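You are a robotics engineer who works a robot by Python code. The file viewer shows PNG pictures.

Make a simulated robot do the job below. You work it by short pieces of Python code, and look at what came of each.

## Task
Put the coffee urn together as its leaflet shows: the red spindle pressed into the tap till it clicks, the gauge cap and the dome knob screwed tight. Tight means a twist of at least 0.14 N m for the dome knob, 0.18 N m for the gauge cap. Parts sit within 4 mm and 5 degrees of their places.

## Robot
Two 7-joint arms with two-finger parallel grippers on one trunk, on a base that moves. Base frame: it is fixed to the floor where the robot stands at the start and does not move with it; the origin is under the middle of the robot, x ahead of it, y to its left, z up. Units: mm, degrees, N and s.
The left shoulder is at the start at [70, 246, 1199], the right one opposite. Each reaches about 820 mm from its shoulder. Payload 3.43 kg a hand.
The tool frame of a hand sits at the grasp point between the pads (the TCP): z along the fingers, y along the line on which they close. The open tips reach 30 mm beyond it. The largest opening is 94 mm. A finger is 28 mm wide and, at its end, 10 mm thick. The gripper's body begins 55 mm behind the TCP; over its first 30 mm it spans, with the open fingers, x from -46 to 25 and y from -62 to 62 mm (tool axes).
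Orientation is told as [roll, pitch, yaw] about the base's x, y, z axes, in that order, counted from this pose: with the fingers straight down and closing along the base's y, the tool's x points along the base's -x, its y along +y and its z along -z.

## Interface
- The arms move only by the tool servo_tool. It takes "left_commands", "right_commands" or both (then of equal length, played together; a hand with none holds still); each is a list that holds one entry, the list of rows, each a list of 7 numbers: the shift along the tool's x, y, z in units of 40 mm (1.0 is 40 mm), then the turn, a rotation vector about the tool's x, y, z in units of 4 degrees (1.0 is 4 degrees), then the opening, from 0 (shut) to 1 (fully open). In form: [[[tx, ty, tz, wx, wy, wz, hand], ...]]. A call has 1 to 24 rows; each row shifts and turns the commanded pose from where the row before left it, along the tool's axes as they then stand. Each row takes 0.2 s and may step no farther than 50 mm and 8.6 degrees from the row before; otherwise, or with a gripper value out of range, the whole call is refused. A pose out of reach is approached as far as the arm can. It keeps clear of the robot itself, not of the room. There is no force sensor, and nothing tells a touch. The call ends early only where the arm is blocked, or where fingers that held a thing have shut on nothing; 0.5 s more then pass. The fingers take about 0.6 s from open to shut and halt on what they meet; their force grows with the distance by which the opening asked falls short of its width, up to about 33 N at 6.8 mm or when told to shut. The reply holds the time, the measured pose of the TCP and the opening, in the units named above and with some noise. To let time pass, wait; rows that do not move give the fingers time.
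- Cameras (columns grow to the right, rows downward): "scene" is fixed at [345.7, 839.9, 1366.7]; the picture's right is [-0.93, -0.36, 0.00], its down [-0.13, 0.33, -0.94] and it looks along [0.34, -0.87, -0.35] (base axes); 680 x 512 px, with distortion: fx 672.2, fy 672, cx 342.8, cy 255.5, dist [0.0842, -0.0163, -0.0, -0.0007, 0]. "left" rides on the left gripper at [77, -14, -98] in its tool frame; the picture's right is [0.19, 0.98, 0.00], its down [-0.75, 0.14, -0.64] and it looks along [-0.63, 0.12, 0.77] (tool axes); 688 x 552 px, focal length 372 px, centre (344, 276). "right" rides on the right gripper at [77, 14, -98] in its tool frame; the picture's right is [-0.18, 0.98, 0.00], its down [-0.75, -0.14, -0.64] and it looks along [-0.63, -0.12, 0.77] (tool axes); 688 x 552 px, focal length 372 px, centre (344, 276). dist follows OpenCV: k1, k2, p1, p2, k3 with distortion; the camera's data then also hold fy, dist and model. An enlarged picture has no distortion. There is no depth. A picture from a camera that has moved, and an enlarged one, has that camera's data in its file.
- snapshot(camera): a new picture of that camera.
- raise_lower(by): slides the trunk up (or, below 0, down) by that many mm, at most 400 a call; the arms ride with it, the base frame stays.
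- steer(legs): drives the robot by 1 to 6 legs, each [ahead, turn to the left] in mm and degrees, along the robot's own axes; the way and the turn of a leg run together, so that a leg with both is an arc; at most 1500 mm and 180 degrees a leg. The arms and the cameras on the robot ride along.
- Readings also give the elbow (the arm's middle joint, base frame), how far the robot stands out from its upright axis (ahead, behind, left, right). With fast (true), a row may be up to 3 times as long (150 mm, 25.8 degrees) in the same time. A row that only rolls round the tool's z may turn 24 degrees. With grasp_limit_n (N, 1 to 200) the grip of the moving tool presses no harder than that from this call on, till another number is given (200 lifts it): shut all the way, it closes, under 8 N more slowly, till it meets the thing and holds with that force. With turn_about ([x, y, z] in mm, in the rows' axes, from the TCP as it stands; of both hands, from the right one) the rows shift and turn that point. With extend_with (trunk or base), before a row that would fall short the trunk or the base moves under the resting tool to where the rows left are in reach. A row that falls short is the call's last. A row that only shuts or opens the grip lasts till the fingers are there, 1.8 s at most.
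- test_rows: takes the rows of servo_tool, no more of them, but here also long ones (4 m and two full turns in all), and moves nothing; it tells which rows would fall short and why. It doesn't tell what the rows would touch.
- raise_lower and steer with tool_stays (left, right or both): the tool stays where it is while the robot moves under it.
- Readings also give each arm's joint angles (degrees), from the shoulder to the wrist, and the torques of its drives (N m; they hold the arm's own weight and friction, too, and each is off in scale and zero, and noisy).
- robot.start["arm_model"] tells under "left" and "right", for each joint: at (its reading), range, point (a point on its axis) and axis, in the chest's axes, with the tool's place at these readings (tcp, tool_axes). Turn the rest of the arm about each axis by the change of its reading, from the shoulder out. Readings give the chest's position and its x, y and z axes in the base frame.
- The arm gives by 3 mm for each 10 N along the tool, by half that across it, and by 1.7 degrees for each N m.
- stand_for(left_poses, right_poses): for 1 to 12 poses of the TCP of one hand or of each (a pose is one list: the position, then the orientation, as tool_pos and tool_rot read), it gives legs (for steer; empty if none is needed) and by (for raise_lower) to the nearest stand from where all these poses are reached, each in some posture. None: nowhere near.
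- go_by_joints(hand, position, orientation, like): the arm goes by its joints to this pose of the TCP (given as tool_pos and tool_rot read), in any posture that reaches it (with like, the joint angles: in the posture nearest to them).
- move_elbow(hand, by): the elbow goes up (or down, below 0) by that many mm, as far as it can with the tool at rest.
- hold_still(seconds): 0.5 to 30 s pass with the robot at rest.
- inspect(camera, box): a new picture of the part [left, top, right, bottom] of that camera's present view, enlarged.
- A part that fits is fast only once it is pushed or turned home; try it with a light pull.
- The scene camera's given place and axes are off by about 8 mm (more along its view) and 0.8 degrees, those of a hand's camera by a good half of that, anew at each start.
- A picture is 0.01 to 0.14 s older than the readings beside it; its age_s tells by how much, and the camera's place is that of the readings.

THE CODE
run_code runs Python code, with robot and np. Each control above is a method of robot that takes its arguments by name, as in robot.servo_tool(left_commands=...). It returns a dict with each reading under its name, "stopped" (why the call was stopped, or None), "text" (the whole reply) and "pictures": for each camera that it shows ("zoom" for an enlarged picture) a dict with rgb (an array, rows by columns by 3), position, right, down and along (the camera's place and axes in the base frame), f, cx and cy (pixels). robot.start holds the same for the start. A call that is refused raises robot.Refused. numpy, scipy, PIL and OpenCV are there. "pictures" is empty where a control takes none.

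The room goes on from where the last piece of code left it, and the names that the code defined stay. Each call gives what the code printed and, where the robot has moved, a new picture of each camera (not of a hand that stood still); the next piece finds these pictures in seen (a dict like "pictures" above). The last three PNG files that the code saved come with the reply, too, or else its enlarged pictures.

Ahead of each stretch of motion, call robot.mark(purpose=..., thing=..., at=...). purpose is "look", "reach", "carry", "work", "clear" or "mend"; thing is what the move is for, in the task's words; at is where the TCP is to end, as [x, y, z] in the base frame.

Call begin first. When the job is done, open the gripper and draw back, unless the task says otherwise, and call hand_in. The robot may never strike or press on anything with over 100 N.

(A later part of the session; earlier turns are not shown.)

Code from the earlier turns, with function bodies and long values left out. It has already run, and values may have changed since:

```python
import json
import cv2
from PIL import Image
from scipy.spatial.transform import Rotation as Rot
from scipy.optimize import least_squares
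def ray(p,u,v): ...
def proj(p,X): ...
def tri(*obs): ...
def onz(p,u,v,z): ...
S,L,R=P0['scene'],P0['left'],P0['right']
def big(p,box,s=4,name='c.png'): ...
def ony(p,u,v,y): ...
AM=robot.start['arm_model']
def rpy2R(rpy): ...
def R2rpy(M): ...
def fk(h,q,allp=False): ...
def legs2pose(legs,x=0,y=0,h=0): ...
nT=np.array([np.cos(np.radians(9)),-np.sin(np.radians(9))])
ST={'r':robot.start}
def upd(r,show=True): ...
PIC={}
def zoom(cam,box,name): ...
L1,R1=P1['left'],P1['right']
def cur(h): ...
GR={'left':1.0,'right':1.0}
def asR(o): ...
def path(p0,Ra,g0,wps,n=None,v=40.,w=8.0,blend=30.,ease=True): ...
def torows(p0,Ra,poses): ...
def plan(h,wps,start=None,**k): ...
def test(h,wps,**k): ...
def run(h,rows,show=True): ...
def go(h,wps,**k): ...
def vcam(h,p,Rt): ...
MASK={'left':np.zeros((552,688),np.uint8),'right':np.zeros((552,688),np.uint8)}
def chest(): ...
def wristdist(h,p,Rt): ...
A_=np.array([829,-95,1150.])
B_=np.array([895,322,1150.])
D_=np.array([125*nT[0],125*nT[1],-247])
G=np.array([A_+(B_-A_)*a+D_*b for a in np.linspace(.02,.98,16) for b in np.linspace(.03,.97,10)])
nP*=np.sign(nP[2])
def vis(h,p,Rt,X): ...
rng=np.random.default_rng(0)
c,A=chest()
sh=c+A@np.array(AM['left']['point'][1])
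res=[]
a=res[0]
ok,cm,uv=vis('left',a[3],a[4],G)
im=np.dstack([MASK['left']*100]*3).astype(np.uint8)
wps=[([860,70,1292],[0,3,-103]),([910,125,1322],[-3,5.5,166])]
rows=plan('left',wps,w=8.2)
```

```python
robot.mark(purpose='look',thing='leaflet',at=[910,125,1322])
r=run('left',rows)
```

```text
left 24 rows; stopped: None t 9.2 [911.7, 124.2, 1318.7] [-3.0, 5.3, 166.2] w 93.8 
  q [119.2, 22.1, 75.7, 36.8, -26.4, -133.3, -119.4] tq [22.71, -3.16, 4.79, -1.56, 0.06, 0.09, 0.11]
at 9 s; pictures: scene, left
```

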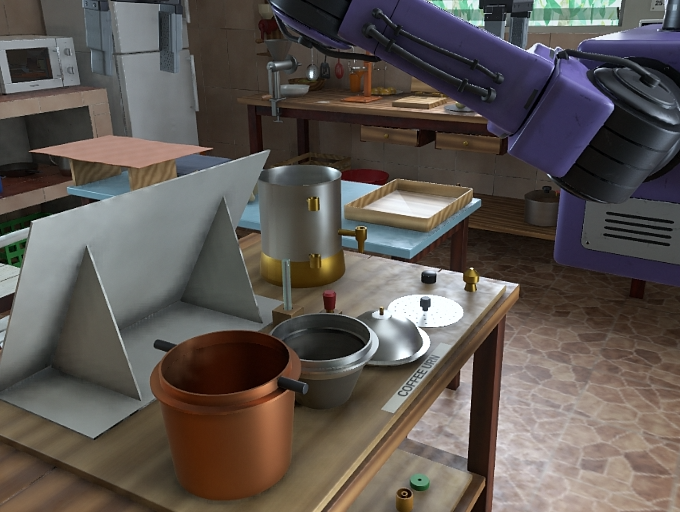

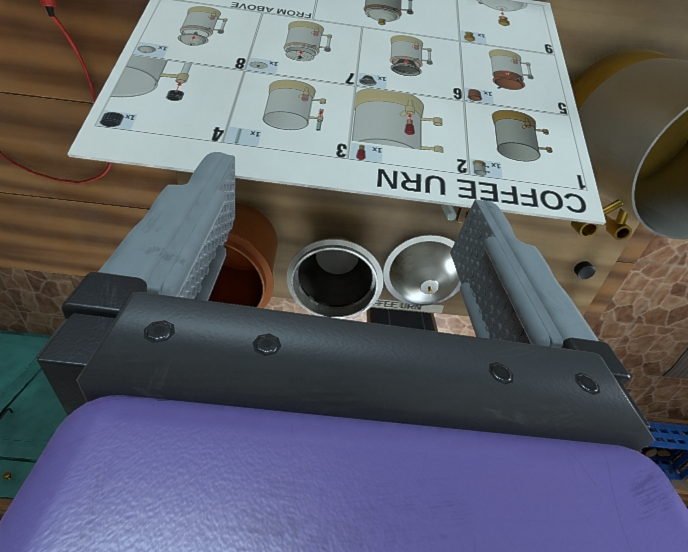

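```python
P2=dict(seen);L2=P2['left']
print(tri((S,270,150),(L2,604,222)),tri((S,31,222),(L2,68,155)))
tiles=[]
for x0 in range(60,600,110):
    for y0 in (0,75,150):
        tiles.append(zoom('left',[x0,y0,x0+125,y0+100],'t'))
def onplane(p,u,v,X0,n):
    o,d=ray(p,u,v);return o+d*((X0-o)@n)/(d@n)
A2=onplane(L2,604,222,A_,nP);B2=onplane(L2,68,155,A_,nP);ex=(B2-A2)/np.linalg.norm(B2-A2);ey=np.cross(nP,ex);ey*=-np.sign(ey[2])
def rect(tiles,x0,y0,x1,y1,s):
    xs,ys=np.meshgrid(np.arange(x0,x1,1/s),np.arange(y0,y1,1/s));X=A2+xs.reshape(-1,1)*ex+ys.reshape(-1,1)*ey
    out=np.zeros(xs.shape+(3,),np.uint8)
    for t in tiles:
        uv=proj(t,X).astype(np.float32).reshape(xs.shape+(2,));ok=(uv[...,0]>1)&(uv[...,0]<686)&(uv[...,1]>1)&(uv[...,1]<550)
        out[ok]=cv2.remap(t['rgb'],uv[...,0],uv[...,1],cv2.INTER_CUBIC)[ok]
    return out
Image.fromarray(rect(tiles,0,0,440,300,3)).save('leaf.png')
Image.fromarray(rect(tiles,0,20,225,200,5)).save('leafA.png')
Image.fromarray(rect(tiles,210,20,435,200,5)).save('leafB.png')
```

```text
(array([ 829.8,  -80.6, 1147.9]), [8.3, 8.3]) (array([ 903.2,  327.9, 1151.6]), [10.0, 10.0])
at 9 s; pictures: leaf.png, leafA.png, leafB.png
```

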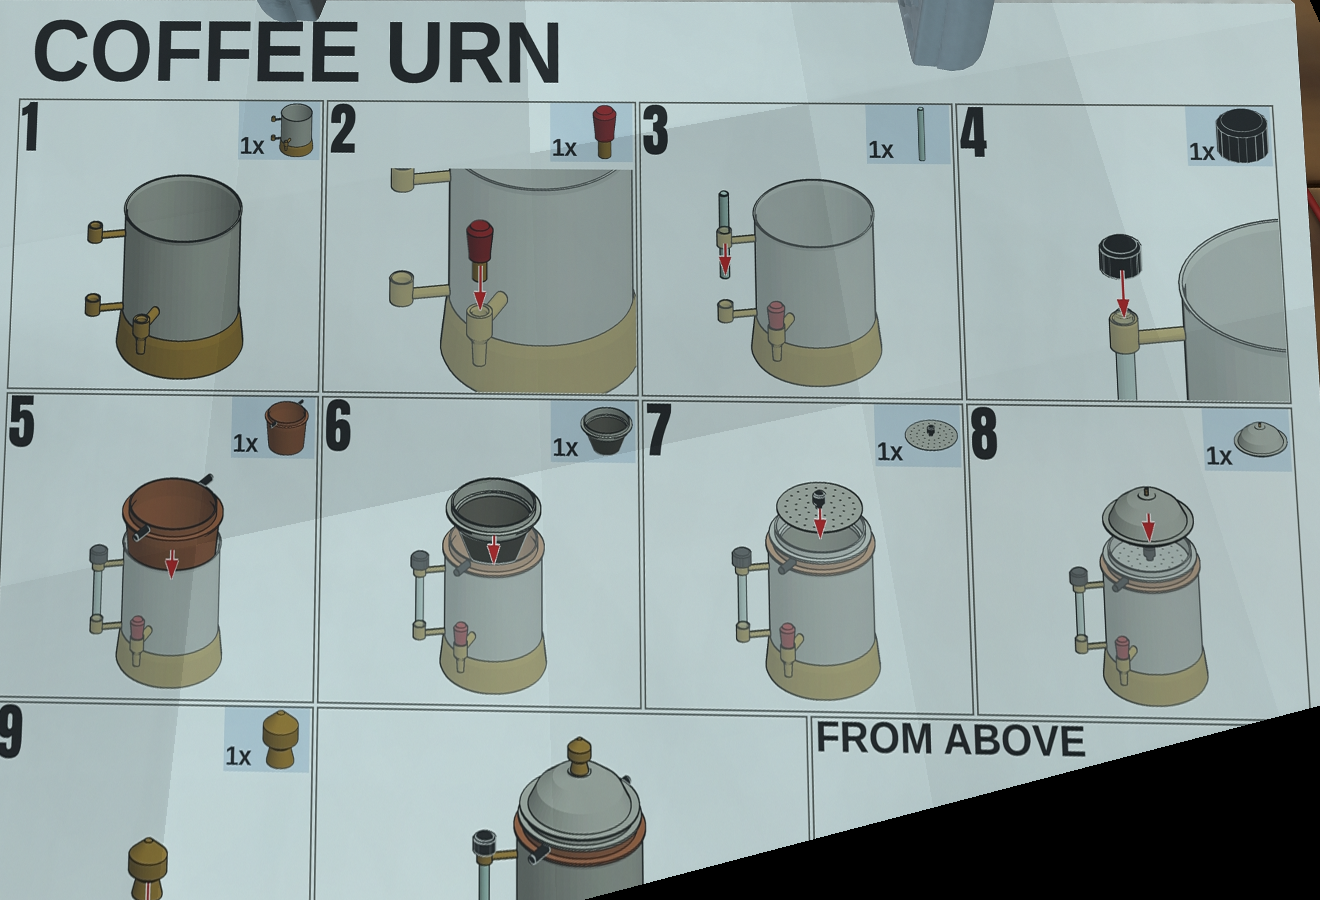

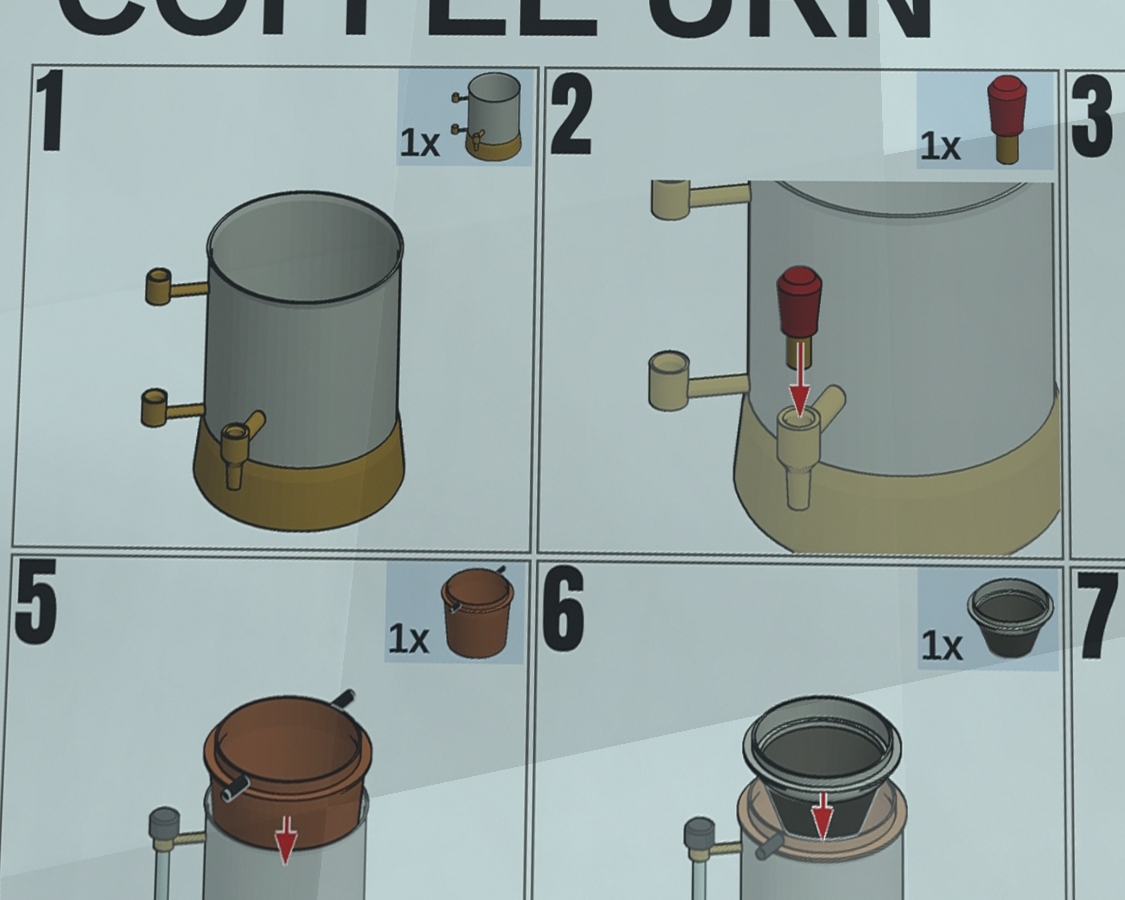

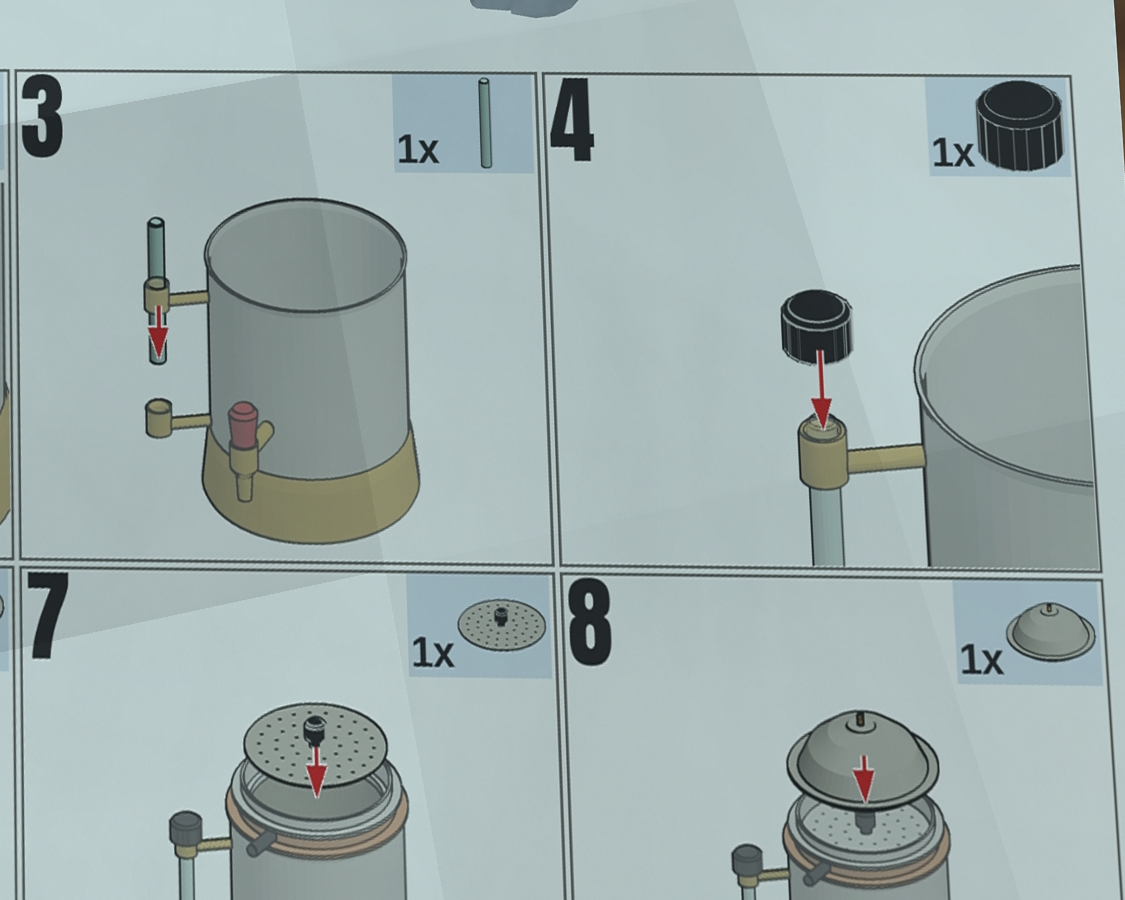

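```python
zoom('left',[545,190,665,286],'L2fit')
zoom('left',[370,200,500,320],'L2lid')
zoom('left',[220,200,390,336],'L2basket')
```

```text
at 9 s; pictures: 134_zoom.png, 135_zoom.png, 136_zoom.png
```

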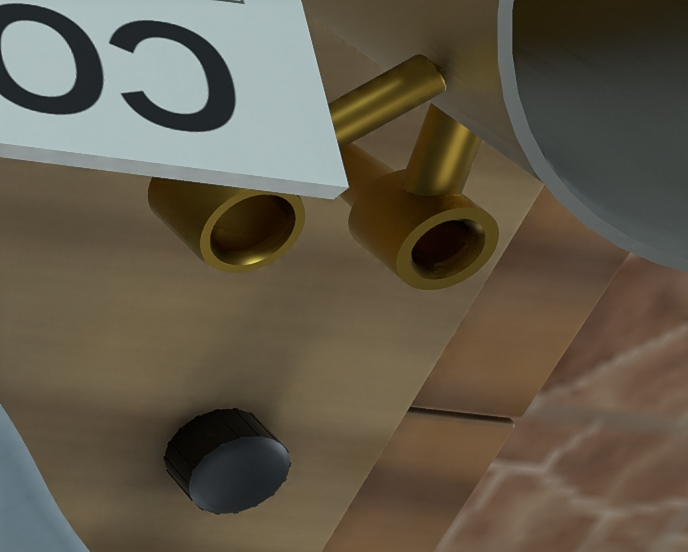

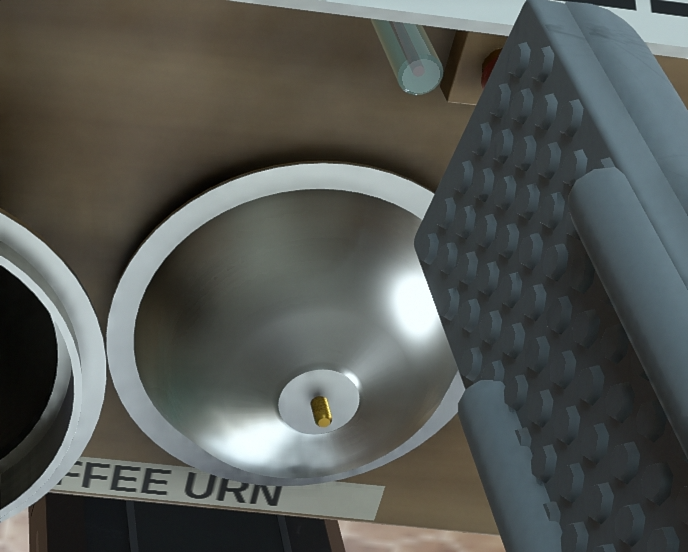

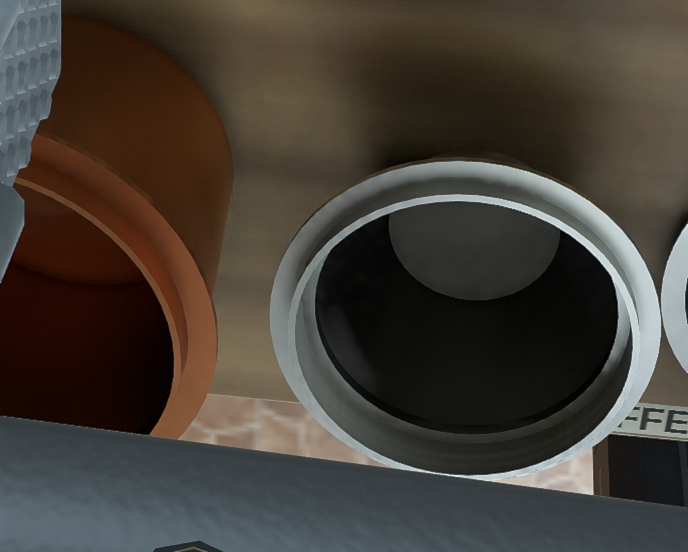

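```python
D2=np.array([165*nT[0],165*nT[1],-247])
G2=np.array([A_+(B_-A_)*a+D2*b for a in np.linspace(.0,1,12) for b in np.linspace(.72,1.0,4)])
print(proj(L2,[A_+D2*.7,B_+D2*.7]))
for yaw in (-180,-165,-150,-135):
    for pitch in (-8,-12,-16,-20):
        for roll in (0,8):
            Rt=Rot.from_rotvec(np.radians([roll,pitch,0])).as_matrix()@rpy2R([0,0,yaw]);p=np.array([885,110,1490])+190*Rt[:,2]
            ok,cm,uv=vis('left',p,Rt,G2);print(yaw,pitch,roll,round(ok.mean(),2),p,cm['position'],round(uv[:,1].min()))
```

```text
[[588.7  51.3]
 [167.7  -1.6]]
-180 -8 0 0.62 [ 911.4  110.  1301.8] [ 974.1  124.  1409.6] -94
-180 -8 8 0.71 [ 911.4  136.4 1303.7] [ 973.9  135.9 1412.4] -69
-180 -12 0 0.85 [ 924.5  110.  1304.2] [ 979.4  124.  1416. ] -39
-180 -12 8 0.94 [ 924.4  136.2 1306. ] [ 979.2  135.5 1418.8] -18
-180 -16 0 1.0 [ 937.4  110.  1307.4] [ 984.4  124.  1422.8] 9
-180 -16 8 1.0 [ 937.2  136.1 1309.2] [ 984.   135.  1425.5] 27
-180 -20 0 0.98 [ 950.   110.  1311.5] [ 988.8  124.  1429.9] 52
-180 -20 8 1.0 [ 949.8  135.9 1313.3] [ 988.4  134.6 1432.6] 67
-165 -8 0 0.58 [ 911.4  110.  1301.8] [ 967.9  143.5 1408.7] -154
-165 -8 8 0.71 [ 911.4  136.4 1303.7] [ 967.5  155.2 1414.2] -93
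-165 -12 0 0.71 [ 924.5  110.  1304.2] [ 973.3  143.5 1414.7] -95
-165 -12 8 0.85 [ 924.4  136.2 1306. ] [ 972.8  154.8 1420.2] -43
-165 -16 0 0.83 [ 937.4  110.  1307.4] [ 978.4  143.5 1421.1] -44
-165 -16 8 0.9 [ 937.2  136.1 1309.2] [ 977.6  154.4 1426.5] 2
-165 -20 0 0.98 [ 950.   110.  1311.5] [ 983.   143.5 1427.7] 2
-165 -20 8 0.79 [ 949.8  135.9 1313.3] [ 982.1  154.  1433.1] 41
-150 -8 0 0.6 [ 911.4  110.  1301.8] [ 956.9  160.6 1407.2] -203
-150 -8 8 0.69 [ 911.4  136.4 1303.7] [ 956.4  172.3 1415.1] -106
-150 -12 0 0.67 [ 924.5  110.  1304.2] [ 962.5  160.6 1412.4] -146
-150 -12 8 0.67 [ 924.4  136.2 1306. ] [ 961.7  172.  1420.3] -62
-150 -16 0 0.75 [ 937.4  110.  1307.4] [ 967.7  160.6 1418. ] -97
-150 -16 8 0.75 [ 937.2  136.1 1309.2] [ 966.7  171.6 1425.8] -22
-150 -20 0 0.83 [ 950.   110.  1311.5] [ 972.6  160.6 1424. ] -53
-150 -20 8 0.98 [ 949.8  135.9 1313.3] [ 971.2  171.2 1431.7] 14
-135 -8 0 0.58 [ 911.4  110.  1301.8] [ 941.9  174.3 1405.1] -241
-135 -8 8 0.58 [ 911.4  136.4 1303.7] [ 941.3  186.1 1414.9] -110
-135 -12 0 0.67 [ 924.5  110.  1304.2] [ 947.7  174.3 1409.3] -193
-135 -12 8 0.83 [ 924.4  136.2 1306. ] [ 946.7  185.8 1419. ] -75
-135 -16 0 0.71 [ 937.4  110.  1307.4] [ 953.2  174.3 1413.8] -151
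-135 -16 8 0.83 [ 937.2  136.1 1309.2] [ 951.9  185.5 1423.5] -44
-135 -20 0 0.75 [ 950.   110.  1311.5] [ 958.3  174.3 1418.8] -114
-135 -20 8 0.92 [ 949.8  135.9 1313.3] [ 956.7  185.2 1428.4] -15
at 9 s; pictures: none, as the robot has not moved
```

```python
Rt=Rot.from_rotvec(np.radians([4,-18,0])).as_matrix()@rpy2R([0,0,-172]);p=np.array([885,110,1490])+190*Rt[:,2]
print(wristdist('left',p,Rt))
robot.mark(purpose='look',thing='leaflet',at=p.tolist())
r=go('left',[(p,Rt)])
L3=r['pictures']['left']
tiles=[]
for x0 in range(100,620,110):
    for y0 in (0,80,160):
        tiles.append(zoom('left',[x0,y0,x0+125,y0+100],'t'))
nP=np.cross(B_-A_,D2);nP/=np.linalg.norm(nP);nP*=np.sign(nP[2]);ey=np.cross(nP,ex);ey*=-np.sign(ey[2])
Image.fromarray(rect(tiles,-10,110,440,350,3)).save('leaf.png')
```

```text
599.3757633326417
left 5 rows; stopped: None t 10.8 [942.0, 124.1, 1311.6] [-1.1, 18.4, -172.4] w 93.8 
  q [121.1, 25.5, 70.5, 45.9, -42.1, -111.9, -106.8] tq [23.48, -3.26, 5.59, -2.79, -0.05, 0.1, 0.15]
Traceback (most recent call last):
  File "code17", line 6, in <module>
    L3=r['pictures']['left']
       ~~~~~~~~~~~~~^^^^^^^^
KeyError: 'left'
at 11 s; pictures: scene, left
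```

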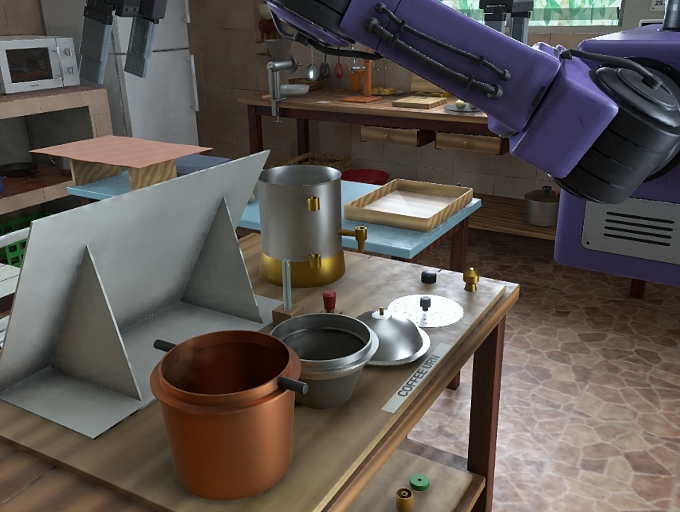

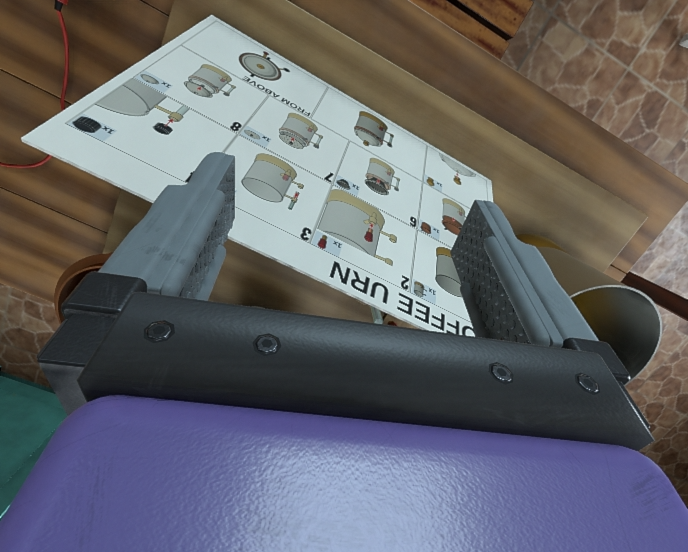

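```python
L3=seen['left']
nP=np.cross(B_-A_,D2);nP/=np.linalg.norm(nP);nP*=np.sign(nP[2]);ey=np.cross(nP,ex);ey*=-np.sign(ey[2])
tiles=[]
for x0 in range(160,480,100):
    for y0 in (0,70,140):
        tiles.append(zoom('left',[x0,y0,x0+115,y0+92],'t'))
tiles.append(zoom('left',[205,20,320,112],'t'))
Image.fromarray(rect(tiles,-10,170,440,320,3)).save('leaf.png')
Image.fromarray(rect(tiles,280,200,400,300,8)).save('leafA.png')
Image.fromarray(rect(tiles,0,195,240,305,5.5)).save('leafB.png')
```

```text
at 11 s; pictures: leaf.png, leafA.png, leafB.png
```

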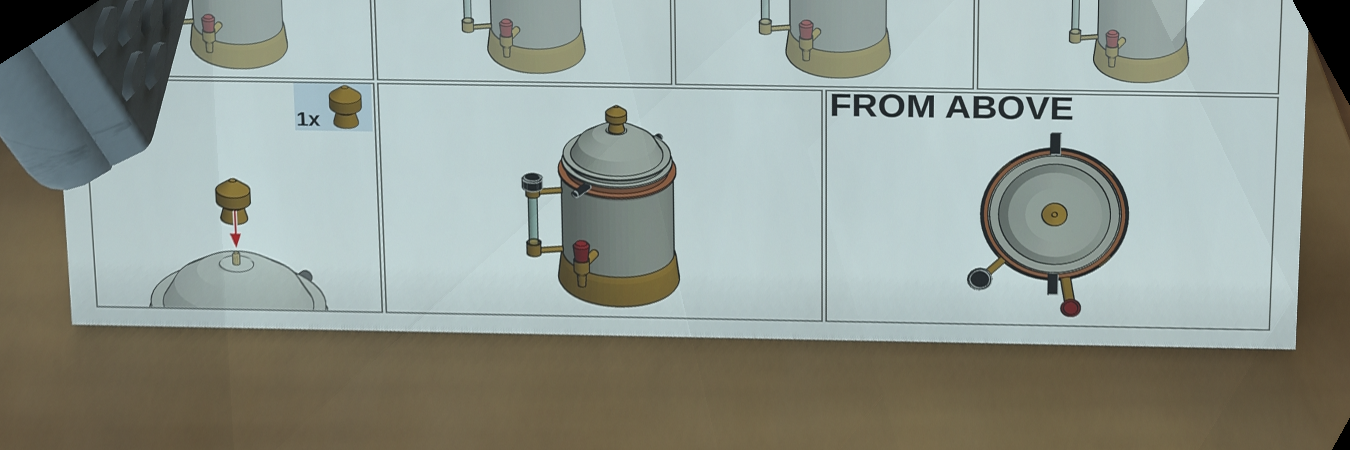

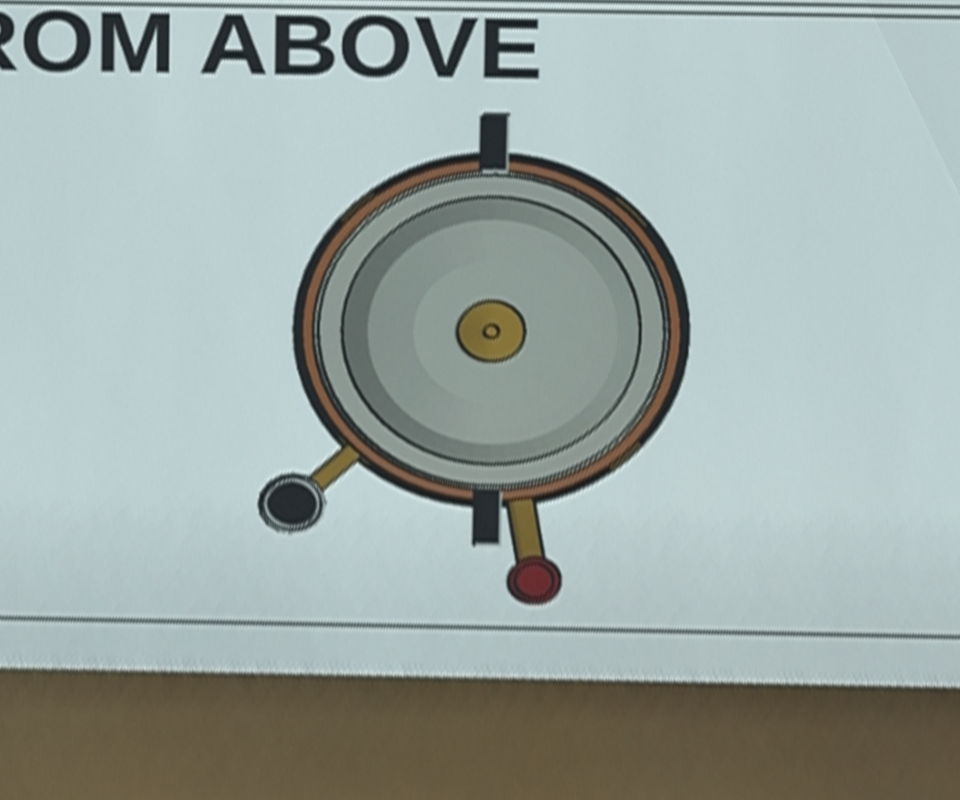

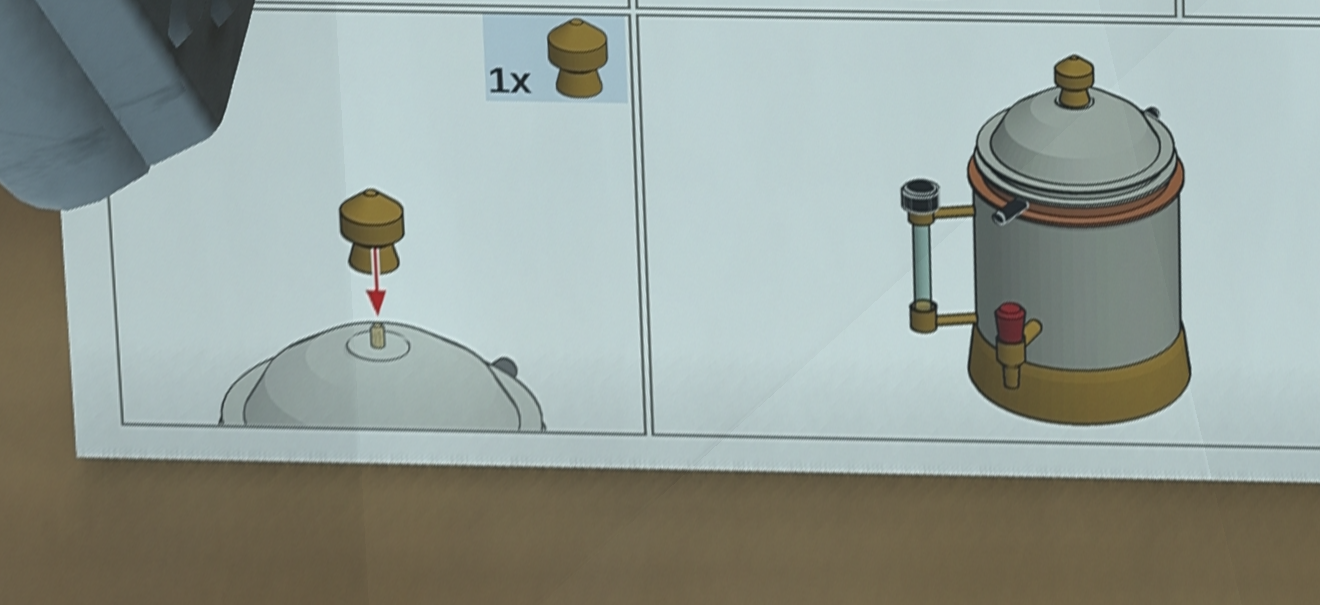

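```python
import os
print(sorted(os.listdir('.'))[:12])
im=Image.open('004_zoom.png');print(im.info)
def show(p,name,box=None,s=1,pts=None,gamma=1.):
    a=p['rgb'] if isinstance(p,dict) else p
    a=(255*(a/255.)**gamma).astype(np.uint8)
    box=box or (0,0,a.shape[1],a.shape[0]);a=cv2.resize(a[box[1]:box[3],box[0]:box[2]],None,fx=s,fy=s,interpolation=cv2.INTER_CUBIC)
    if pts is not None:
        for u in pts:
            if np.all(np.abs(u)<1e4): cv2.circle(a,(int(round(((u[0]-box[0]+.5)*s-.5)*8)),int(round(((u[1]-box[1]+.5)*s-.5)*8))),8,(0,255,0),-1,cv2.LINE_AA,3)
    Image.fromarray(a).save(name)
show(PIC['L1tube'],'a.png');show(PIC['L1urn'],'b.png')
zoom('scene',[335,285,445,368],'S_lid');show(PIC['S_lid'],'c.png')
for k in PIC: print(k,PIC[k]['f'],PIC[k]['cx'],PIC[k]['cy'])
```

```text
['.link', '.mark', '.new', '.shown', 'leaf.png', 'leafA.png', 'leafB.png', 'now.json', 'pics', 'printed.txt', 'v.png']
Traceback (most recent call last):
  File "code19", line 4, in <module>
    im=Image.open('004_zoom.png');print(im.info)
FileNotFoundError: [Errno 2] No such file or directory: '004_zoom.png'
at 11 s; pictures: none, as the robot has not moved
```

```python
print(sorted(os.listdir('pics'))[:12])
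im=Image.open('pics/004_zoom.png');print(im.info)
def show(p,name,box=None,s=1,pts=None,gamma=1.):
    a=p['rgb'] if isinstance(p,dict) else p
    a=(255*(a/255.)**gamma).astype(np.uint8)
    box=box or (0,0,a.shape[1],a.shape[0]);a=cv2.resize(a[box[1]:box[3],box[0]:box[2]],None,fx=s,fy=s,interpolation=cv2.INTER_CUBIC)
    if pts is not None:
        for u in pts:
            if np.all(np.abs(u)<1e4): cv2.circle(a,(int(round(((u[0]-box[0]+.5)*s-.5)*8)),int(round(((u[1]-box[1]+.5)*s-.5)*8))),8,(0,255,0),-1,cv2.LINE_AA,3)
    Image.fromarray(a).save(name)
show(PIC['L1tube'],'a.png');show(PIC['L1urn'],'b.png')
zoom('scene',[335,285,445,368],'S_lid');show(PIC['S_lid'],'c.png')
for k in PIC: print(k,PIC[k]['f'],PIC[k]['cx'],PIC[k]['cy'])
```

```text
['000_left.json', '000_left.png', '000_right.json', '000_right.png', '000_scene.json', '000_scene.png', '001_left.json', '001_left.png', '001_right.json', '001_right.png', '001_scene.json', '001_scene.png']
{}
L1fit 1828.4 1149.9 1356.3
R1fit 1141.0 -366.9 509.1
R1small 1219.0 -167.1 904.2
L1tube 2133.2 309.6 1582.4
L1urn 821.5 759.6 609.4
S_fit 3451.5 405.4 387.4
S_small 4321.3 -346.8 2.9
S_tube 3812.0 468.8 32.9
t 2225.9 831.6 1532.3
L2fit 2133.2 -1152.4 493.9
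L2lid 1711.5 -74.6 349.6
L2basket 1505.8 501.8 308.4
S_lid 4162.6 48.2 -182.2
at 11 s; pictures: a.png, b.png, c.png
```

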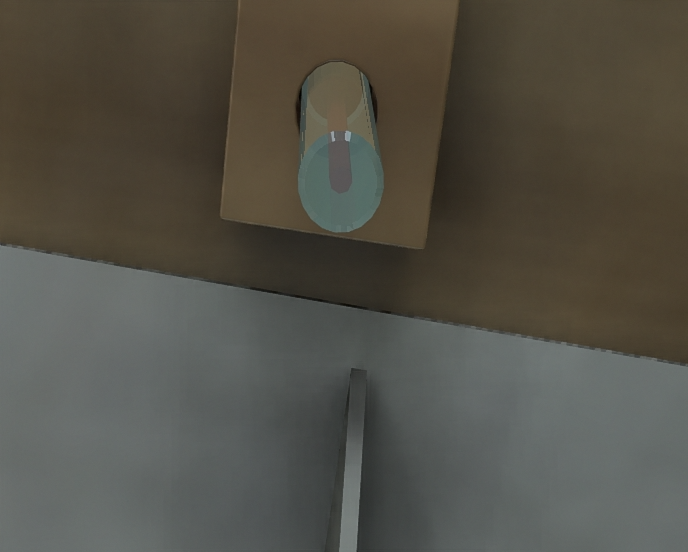

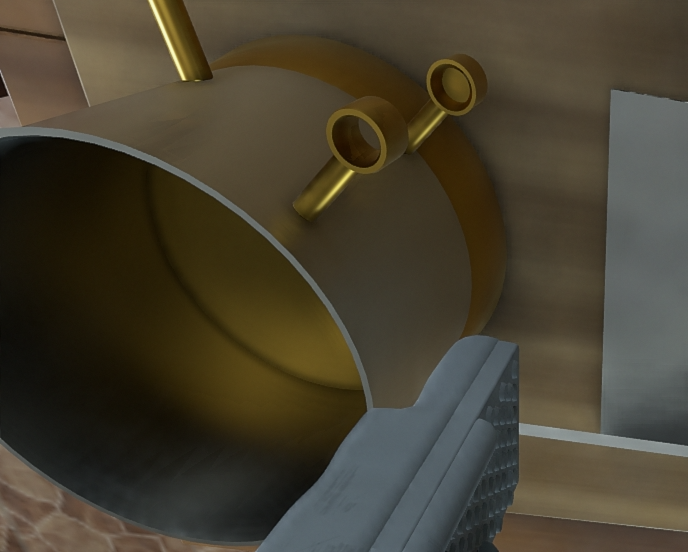

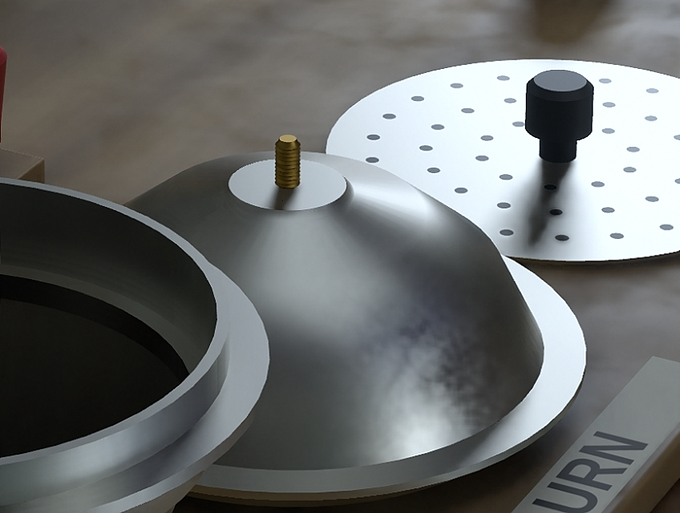

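```python
print(open('pics/004_zoom.json').read())
def loadpic(n,cam):
    d=json.load(open(f'pics/{n}.json'));d={k:(np.array(v) if isinstance(v,list) else v) for k,v in d.items()};d['rgb']=np.array(Image.open(f'pics/{n}.png').convert('RGB'));d['cam']=cam;return d
for nm,n,cam in(('S_all','002_zoom','scene'),('S_stand','003_zoom','scene'),('L0a','004_zoom','left'),('L0b','005_zoom','left'),('R0a','006_zoom','right')): PIC[nm]=loadpic(n,cam)
for nm,p,cam in(('S',S,'scene'),('L0',L,'left'),('R0',R,'right'),('L1',L1,'left'),('R1',R1,'right'),('L2',L2,'left'),('L3',L3,'left')): PIC[nm]=dict(p,cam=cam)
zoom('scene',[140,310,320,445],'S_pot');zoom('scene',[255,300,395,415],'S_basket');zoom('scene',[240,135,360,225],'S_rim')
```

```text
{"position": [490.0, 140.8, 1295.3], "right": [-0.185, 0.9827, 0.0004], "down": [0.7536, 0.1415, 0.642], "along": [0.6308, 0.119, -0.7668], "f": 744.1, "cx": 688.0, "cy": 552.0, "age_s": 0.111}
at 11 s; pictures: 153_zoom.png, 154_zoom.png, 155_zoom.png
```

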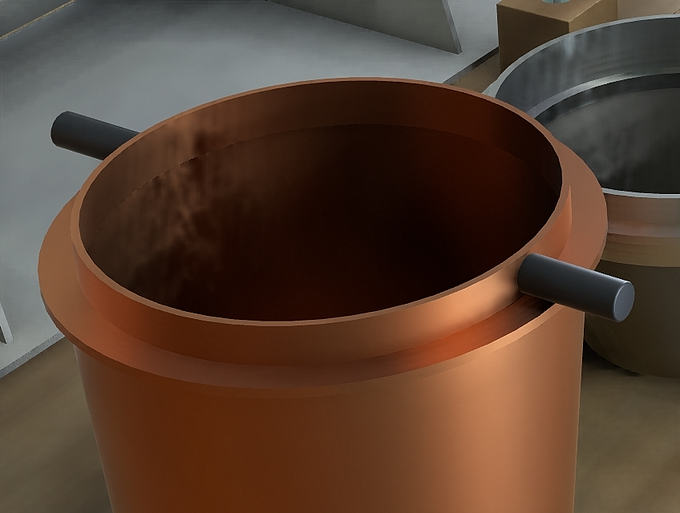

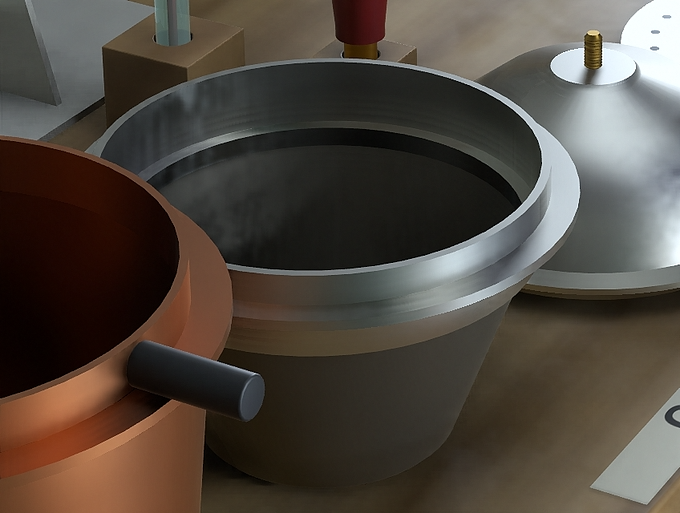

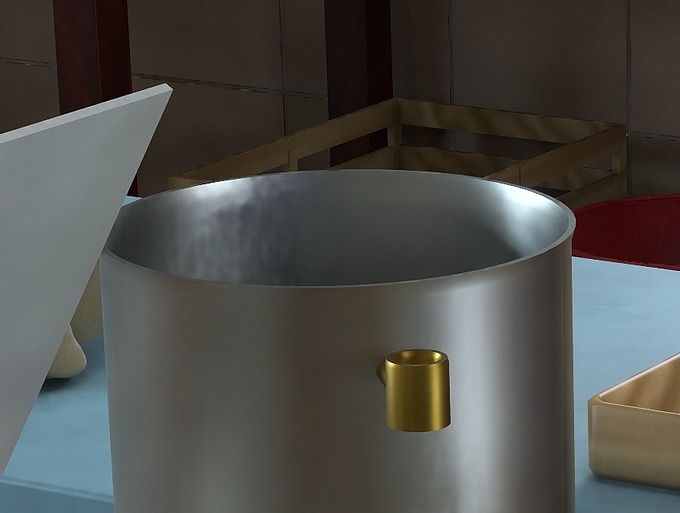

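```python
OBS={
'UF':[('L1fit',253,314),('R1fit',441,459),('S_fit',256,92),('L2fit',252,226),('S_rim',417,357)],
'LF':[('L1fit',464,194),('R1fit',310,313),('S_fit',265,388),('S_tube',314,34)],
'TP':[('S_fit',498,247),('L2fit',447,248)],
'GC':[('R1small',116,367),('S_small',205,115),('L2fit',240,475),('R0a',88,256,2)],
'KT':[('R1small',108,145),('S_small',479,87),('R0a',91,191.5,2)],
'SK':[('R1small',462,152),('S_small',185,276),('L0a',71,50,1.5),('S_lid',560,80)],
'SP':[('R1fit',483,100),('S_tube',392,238),('L0a',289,390)],
'TT':[('S_tube',146,57),('L2lid',420,77),('L1tube',341,181)],
'ST':[('L2lid',324,421),('S_lid',287,138),('L0a',373,217)],
'H1':[('S_pot',624,301),('L0b',623,190)],
'bk1':[('R1fit',656,96),('S_tube',175,371)],
'bk2':[('L1tube',425,249),('S_tube',68,345)],
'bk3':[('L1tube',221,218),('R1fit',543,195)],
'bk4':[('S_tube',247,321),('R1fit',559,116)],
'sb1':[('S_tube',465,345),('R1fit',480,26),('L0a',342,343)],
'sb2':[('R1fit',403,42),('L0a',286,332),('R1small',656,405)],
'sc1':[('L1urn',611,90),('R1fit',363,218),('S',283.5,301,3)],
'sc2':[('L1',635,103,2),('L0b',361,444),('S_stand',149,491)],
'pc1':[('S_rim',166,83),('L2fit',333,199)],
'pc2':[('S_rim',173,90),('L2fit',349,186)],
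'lb1':[('L2lid',385,486),('S_lid',654,357),('R0a',388,115)],
'bc':[('R0a',19,97),('S_all',671,354)],
}
def camM(p): return np.array([p['right'],p['down'],p['along']]).T
def stkey(p): return (p['cam'],)+tuple(np.round(p['position'],1))
CAL={c:np.zeros(6) for c in('scene','left','right')};STN={};PT={}
def fix(p,cal=None,st=None):
    e=(CAL[p['cam']] if cal is None else cal)+(STN.get(stkey(p),np.zeros(6)) if st is None else st)
    M=camM(p);M2=M@Rot.from_rotvec(np.radians(e[3:])).as_matrix()
    return dict(p,position=p['position']+M@e[:3],right=M2[:,0],down=M2[:,1],along=M2[:,2])
EXTRA=[lambda P,cal,stn:(P['UF'][:2]-P['LF'][:2])/0.15]
def BA(verbose=True):
    names=list(OBS);sts=sorted({stkey(PIC[o[0]]) for n in names for o in OBS[n] if PIC[o[0]]['cam']!='scene'})
    X0=[PT[n] if n in PT else tri(*[(fix(PIC[o[0]]),o[1],o[2]) for o in OBS[n]])[0] for n in names]
    x0=np.concatenate([CAL['scene'],CAL['left'],CAL['right'],np.zeros(6*len(sts)),np.ravel(X0)])
    def unpack(x):
        return dict(scene=x[:6],left=x[6:12],right=x[12:18]),{s:x[18+6*i:24+6*i] for i,s in enumerate(sts)},dict(zip(names,x[18+6*len(sts):].reshape(-1,3)))
    def f(x,det=False):
        cal,stn,P=unpack(x);r=[];cache={};d=[]
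        for n in names:
            for o in OBS[n]:
                if o[0] not in cache: p=PIC[o[0]];cache[o[0]]=fix(p,cal[p['cam']],stn.get(stkey(p),np.zeros(6)))
                p=cache[o[0]];e=proj(p,P[n])[0]-np.array(o[1:3])-.5;r+=list(e/(1.0*(o[3] if len(o)>3 else 1)));d.append((n,o[0],e))
        if det: return d
        r+=list(cal['scene']/[6,6,10,.6,.6,.6])
        for h in('left','right'): r+=list(cal[h]/[3.5,3.5,5,.35,.35,.35])
        for s in sts: r+=list(stn[s]/[.4,.4,.4,.07,.07,.07])
        for e in EXTRA: r+=list(np.atleast_1d(e(P,cal,stn)))
        return np.array(r)
    s=least_squares(f,x0,loss='soft_l1',f_scale=2.);cal,stn,P=unpack(s.x);CAL.update(cal);STN.update(stn);PT.update(P)
    sd=np.sqrt(np.diag(np.linalg.inv(s.jac.T@s.jac)));c2,s2,P2_=unpack(sd)
    with np.printoptions(precision=2):
        for c in cal: print(c,cal[c],'+-',c2[c])
        if verbose:
            for k in stn: print(k[0],np.array(k[1:]),stn[k])
    for n in names:
        if verbose or n[0].isupper(): print(n,P[n],P2_[n])
    print([(a,b,np.round(e,1).tolist()) for a,b,e in f(s.x,True) if np.abs(e).max()>1.8])
BA()
```

```text
scene [ -5.35  -2.23 -33.83  -0.76  -0.39   0.74] +- [2.32 3.55 2.93 0.14 0.14 0.08]
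left [-2.39  1.82 -0.95 -0.32 -0.1  -0.14] +- [0.79 1.94 2.5  0.08 0.11 0.13]
right [ 0.3  -6.13 -0.33  0.18  0.26 -0.11] +- [2.12 2.63 2.78 0.19 0.2  0.14]
left [ 490.   140.8 1295.3] [-0.23  0.24 -0.01 -0.05 -0.05 -0.04]
left [ 728.3   13.7 1353.2] [ 0.18 -0.24  0.03  0.03  0.05  0.01]
left [ 979.3  117.4 1424.3] [ 0.01  0.02 -0.03  0.   -0.    0.03]
right [ 275.7 -222.  1337.3] [ 0.04 -0.22 -0.05  0.06  0.02 -0.02]
right [ 442.4 -296.  1393.1] [-0.04  0.15  0.05 -0.05 -0.01  0.01]
UF [ 781.6 -117.8 1062.3] [0.7 0.8 3.2]
LF [ 781.5 -117.8  958.9] [0.7 0.8 3.3]
TP [ 732.4 -213.6  983.6] [0.9 1.1 3.3]
GC [ 612.1 -245.8  899.1] [1.1 1.1 3.4]
KT [ 533.2 -234.   923.5] [1.2 1.2 3.3]
SK [ 585.3 -120.6  907.7] [0.9 1.  3.3]
SP [724.3 -39.9 932.7] [0.7 0.7 3.3]
TT [ 772.6   13.6 1002. ] [0.5 0.5 3.2]
ST [616.9  18.5 948.8] [0.7 0.7 3.2]
H1 [ 590.9  343.2 1009.9] [0.9 1.1 3.2]
bk1 [758.2  33.7 919.4] [0.6 0.8 3.3]
bk2 [793.2  28.7 919.2] [0.6 0.6 3.3]
bk3 [787.6  -6.7 921.4] [0.6 0.6 3.5]
bk4 [752.9  -2.2 919. ] [0.6 0.8 3.3]
sb1 [704.6 -28.9 907.3] [1.  0.8 3.3]
sb2 [707.  -52.7 897.4] [0.8 0.8 3.4]
sc1 [793.7 -63.7 887.1] [0.8 0.8 3.5]
sc2 [866.2 349.5 887.9] [1.3 1.1 3.4]
pc1 [ 833.7  -69.4 1151.1] [0.6 0.7 3.1]
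pc2 [ 834.   -73.1 1148. ] [0.6 0.7 3.1]
lb1 [535.2 -21.6 884.4] [0.9 0.9 3.3]
bc [ 475.9 -274.5  882.8] [1.4 1.5 3.5]
[('KT', 'R0a', [0.5, -2.7]), ('SK', 'L0a', [-0.0, 2.4]), ('sb1', 'S_tube', [-21.3, -0.2]), ('sb1', 'R1fit', [0.0, -4.1]), ('sb1', 'L0a', [-19.0, -1.5]), ('sc1', 'S', [13.5, 3.6])]
at 11 s; pictures: none, as the robot has not moved
```

```python
OBS['sb1']=[('R1fit',480,26),('L0a',347,342)];OBS['sc1']=OBS['sc1'][:2];PT.pop('sb1')
import inspect as _i
EXTRA.append(lambda P,cal,stn:np.array([P['bk1'][2]-P['bk2'][2],P['bk2'][2]-P['bk3'][2],P['bk3'][2]-P['bk4'][2],P['sc1'][2]-P['sc2'][2],P['lb1'][2]-P['bc'][2]-.4])/0.5)
BA(False)
def circ(c,r,n=72,a0=0,a1=360):
    a=np.radians(np.linspace(a0,a1,n,endpoint=False));return np.array(c)+r*np.stack([np.cos(a),np.sin(a),0*a],1)
def fitcirc(obs,c0,r0,fixz=None,fixxy=None,fixr=None):
    def un(x):
        c=x[:3].copy()
        if fixz is not None:c[2]=fixz
        if fixxy is not None:c[:2]=fixxy
        return c,(x[3] if fixr is None else fixr)
    ps={k:fix(PIC[k]) for k in obs}
    def f(x):
        c,r=un(x);out=[]
        for k,pts in obs.items():
            uv=proj(ps[k],circ(c,r,720));t=np.roll(uv,-1,0)-np.roll(uv,1,0);t/=np.linalg.norm(t,axis=1)[:,None]
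            for q in pts:
                q=np.array(q)+.5;i=np.argmin(np.linalg.norm(uv-q,axis=1));d=q-uv[i];out.append(d[0]*t[i,1]-d[1]*t[i,0])
        return np.r_[out,1e-3*(x-np.r_[c0,r0])]
    s=least_squares(f,np.r_[c0,r0].astype(float),loss='soft_l1');c,r=un(s.x);return c,round(float(r),2),round(float(np.sqrt(np.mean(s.fun[:-4]**2))),2)
print('urn rim outer',fitcirc({'S_rim':[(576,222),(340,169),(330,289),(200,282),(450,279),(450,173),(230,180)],'L1urn':[(50,128),(150,151),(250,212),(320,283),(372,400),(215,545),(100,512),(0,441)]},[840,-200,1080],72))
print('pot rim outer',fitcirc({'S_pot':[(71,225),(571,185),(370,77),(260,326),(200,102),(480,286),(130,303)],'L0b':[(622,318),(356,385),(520,232)],'L2basket':[(181,360),(100,219),(155,285)]},[680,330,1015],64))
print('pot flange',fitcirc({'S_pot':[(38,270),(607,210),(250,389),(120,364),(450,354)],'L0b':[(650,305),(327,385),(520,214)],'L2basket':[(217,345),(120,185)]},[680,330,1000],74))
print('basket rim outer',fitcirc({'S_basket':[(551,168),(320,58),(300,276),(450,252),(150,99)],'L2basket':[(288,330),(641,330),(460,194),(465,480)],'L0b':[(54,175),(325,190),(187,60),(188,309)]},[650,170,960],60))
print('basket flange',fitcirc({'S_basket':[(580,190),(300,322),(450,302)],'L2basket':[(270,318),(661,320),(460,160)],'L0b':[(36,170),(339,180),(185,33),(186,319)]},[650,170,950],68))
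print('lid rim',fitcirc({'S_lid':[(586,350),(280,493),(450,468)],'L2lid':[(107,335),(320,163),(318,484)],'L0a':[(254,135),(553,200),(370,8)]},[617,18,895],66))
print('spreader',fitcirc({'S_small':[(426,367),(170,254),(210,462),(350,437)],'R1small':[(261,185),(388,332),(632,70)],'L0a':[(244,90),(160,194)]},[585,-120,887],55))
```

```text
scene [ -4.31  -2.25 -32.85  -0.76  -0.43   0.67] +- [2.31 3.48 2.87 0.13 0.14 0.08]
left [-2.3   1.61 -1.25 -0.36 -0.09 -0.25] +- [0.77 1.91 2.47 0.08 0.1  0.13]
right [ 1.48 -5.34  0.25  0.23  0.13 -0.2 ] +- [2.03 2.56 2.74 0.19 0.18 0.14]
UF [ 781.7 -118.3 1062. ] [0.7 0.7 3.1]
LF [ 781.7 -118.3  958.6] [0.7 0.8 3.2]
TP [ 732.7 -214.1  983.4] [0.9 1.  3.2]
GC [ 612.3 -246.3  899.1] [1.1 1.1 3.3]
KT [ 533.5 -234.4  923.6] [1.2 1.2 3.3]
SK [ 585.5 -121.2  907.7] [0.9 1.  3.2]
SP [724.5 -40.6 932.4] [0.7 0.7 3.2]
TT [ 772.5   13.3 1001.8] [0.5 0.5 3.1]
ST [616.9  18.1 948.9] [0.7 0.7 3.2]
H1 [ 590.2  342.9 1010.1] [0.9 1.1 3.1]
[('KT', 'S_small', [-2.1, -0.5]), ('KT', 'R0a', [0.0, -2.6]), ('sb1', 'L0a', [-0.3, 4.3]), ('sb2', 'L0a', [0.3, -2.6])]
urn rim outer (array([ 851.9, -212.2, 1073.3]), 78.03, 1.68)
pot rim outer (array([ 688.5,  329.3, 1016. ]), 69.29, 7.42)
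pot flange (array([ 688.7,  329.2, 1004.6]), 79.15, 2.72)
basket rim outer (array([648.9, 168.2, 971.6]), 65.55, 2.07)
basket flange (array([649.3, 168.1, 962.6]), 74.09, 0.57)
lid rim (array([616.8,  18.1, 895.5]), 72.17, 1.33)
spreader (array([ 585.9, -120.6,  886.6]), 62.31, 1.65)
at 11 s; pictures: none, as the robot has not moved
```

```python
def plan2(wl,wr,kl={},kr={}):
    n=max(len(plan('left',wl,**kl)),len(plan('right',wr,**kr)))
    return plan('left',wl,**dict(kl,n=n)),plan('right',wr,**dict(kr,n=n))
def run2(a,b):
    for i in range(0,len(a),24):
        r=upd(robot.servo_tool(left_commands=[a[i:i+24]],right_commands=[b[i:i+24]],**ST.pop('kw',{})),False);j=min(i+23,len(a)-1);GR['left']=a[j][6];GR['right']=b[j][6]
        if r['stopped']: break
    return upd(r)
def chk(rows):
    a=np.array(rows);return len(a),round(np.linalg.norm(a[:,:3],axis=1).max()*40,1),round(np.linalg.norm(a[:,3:6],axis=1).max()*4,1)
SPp=PT['SP'].copy()
a,b=plan2([([790,150,1290],[0,0,-80],70)],[([SPp[0]-8,SPp[1]-8,1090],[0,0,25],50),([SPp[0],SPp[1],990],[0,0,25],50,30)],kr=dict(blend=60))
print(chk(a),chk(b));print(robot.test_rows(left_commands=[a],right_commands=[b])['text'])
```

```text
(15, np.float64(11.3), np.float64(6.8)) (15, np.float64(38.8), np.float64(3.6))
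every row is in reach
at 11 s; pictures: scene
```

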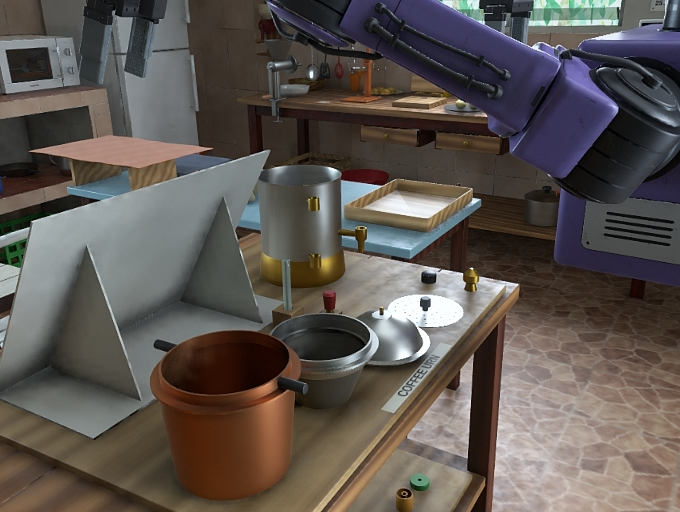

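```python
robot.mark(purpose='reach',thing='red spindle',at=[724.5,-40.6,947])
r=run2(a,b)
def zat(cam,X,w,name):
    p=PIC['S'] if cam=='scene' else dict(robot.snapshot(camera=cam)['pictures'][cam],cam=cam)
    u=proj(fix(p),X)[0];H,W=p['rgb'].shape[:2];h=w*H/W
    x0=np.clip(u[0]-w/2,0,W-w);y0=np.clip(u[1]-h/2,0,H-h)
    z=zoom(cam,[x0,y0,x0+w,y0+h],name);z['tool']={k:cur(k) for k in('left','right')};z['w']={k:ST['r'][k+'_gripper_width'] for k in('left','right')};return z
zat('scene',[724,-40,1060],260,'S4hand');zat('scene',[724,-40,955],114,'S4tip');zat('right',PT['SP'],200,'R4sp');
```

```text
stopped: None t 14.3
left [791.9, 147.3, 1288.9] [0.0, 0.3, -79.8] w 71.0 q [146.7, 40.4, 44.6, 84.0, -13.1, -114.1, -2.7] tq [15.55, -7.24, 6.78, -5.59, 0.21, 0.04, 0.03]
right [723.2, -40.5, 990.6] [0.2, -0.3, 25.2] w 49.9 q [98.9, -4.0, 64.9, 70.4, -48.4, -81.9, 55.5] tq [18.22, 1.88, 6.8, -1.98, -0.05, 0.04, 0.13]
at 14 s; pictures: scene, right, left, 159_zoom.png, 160_zoom.png, 162_zoom.png
```

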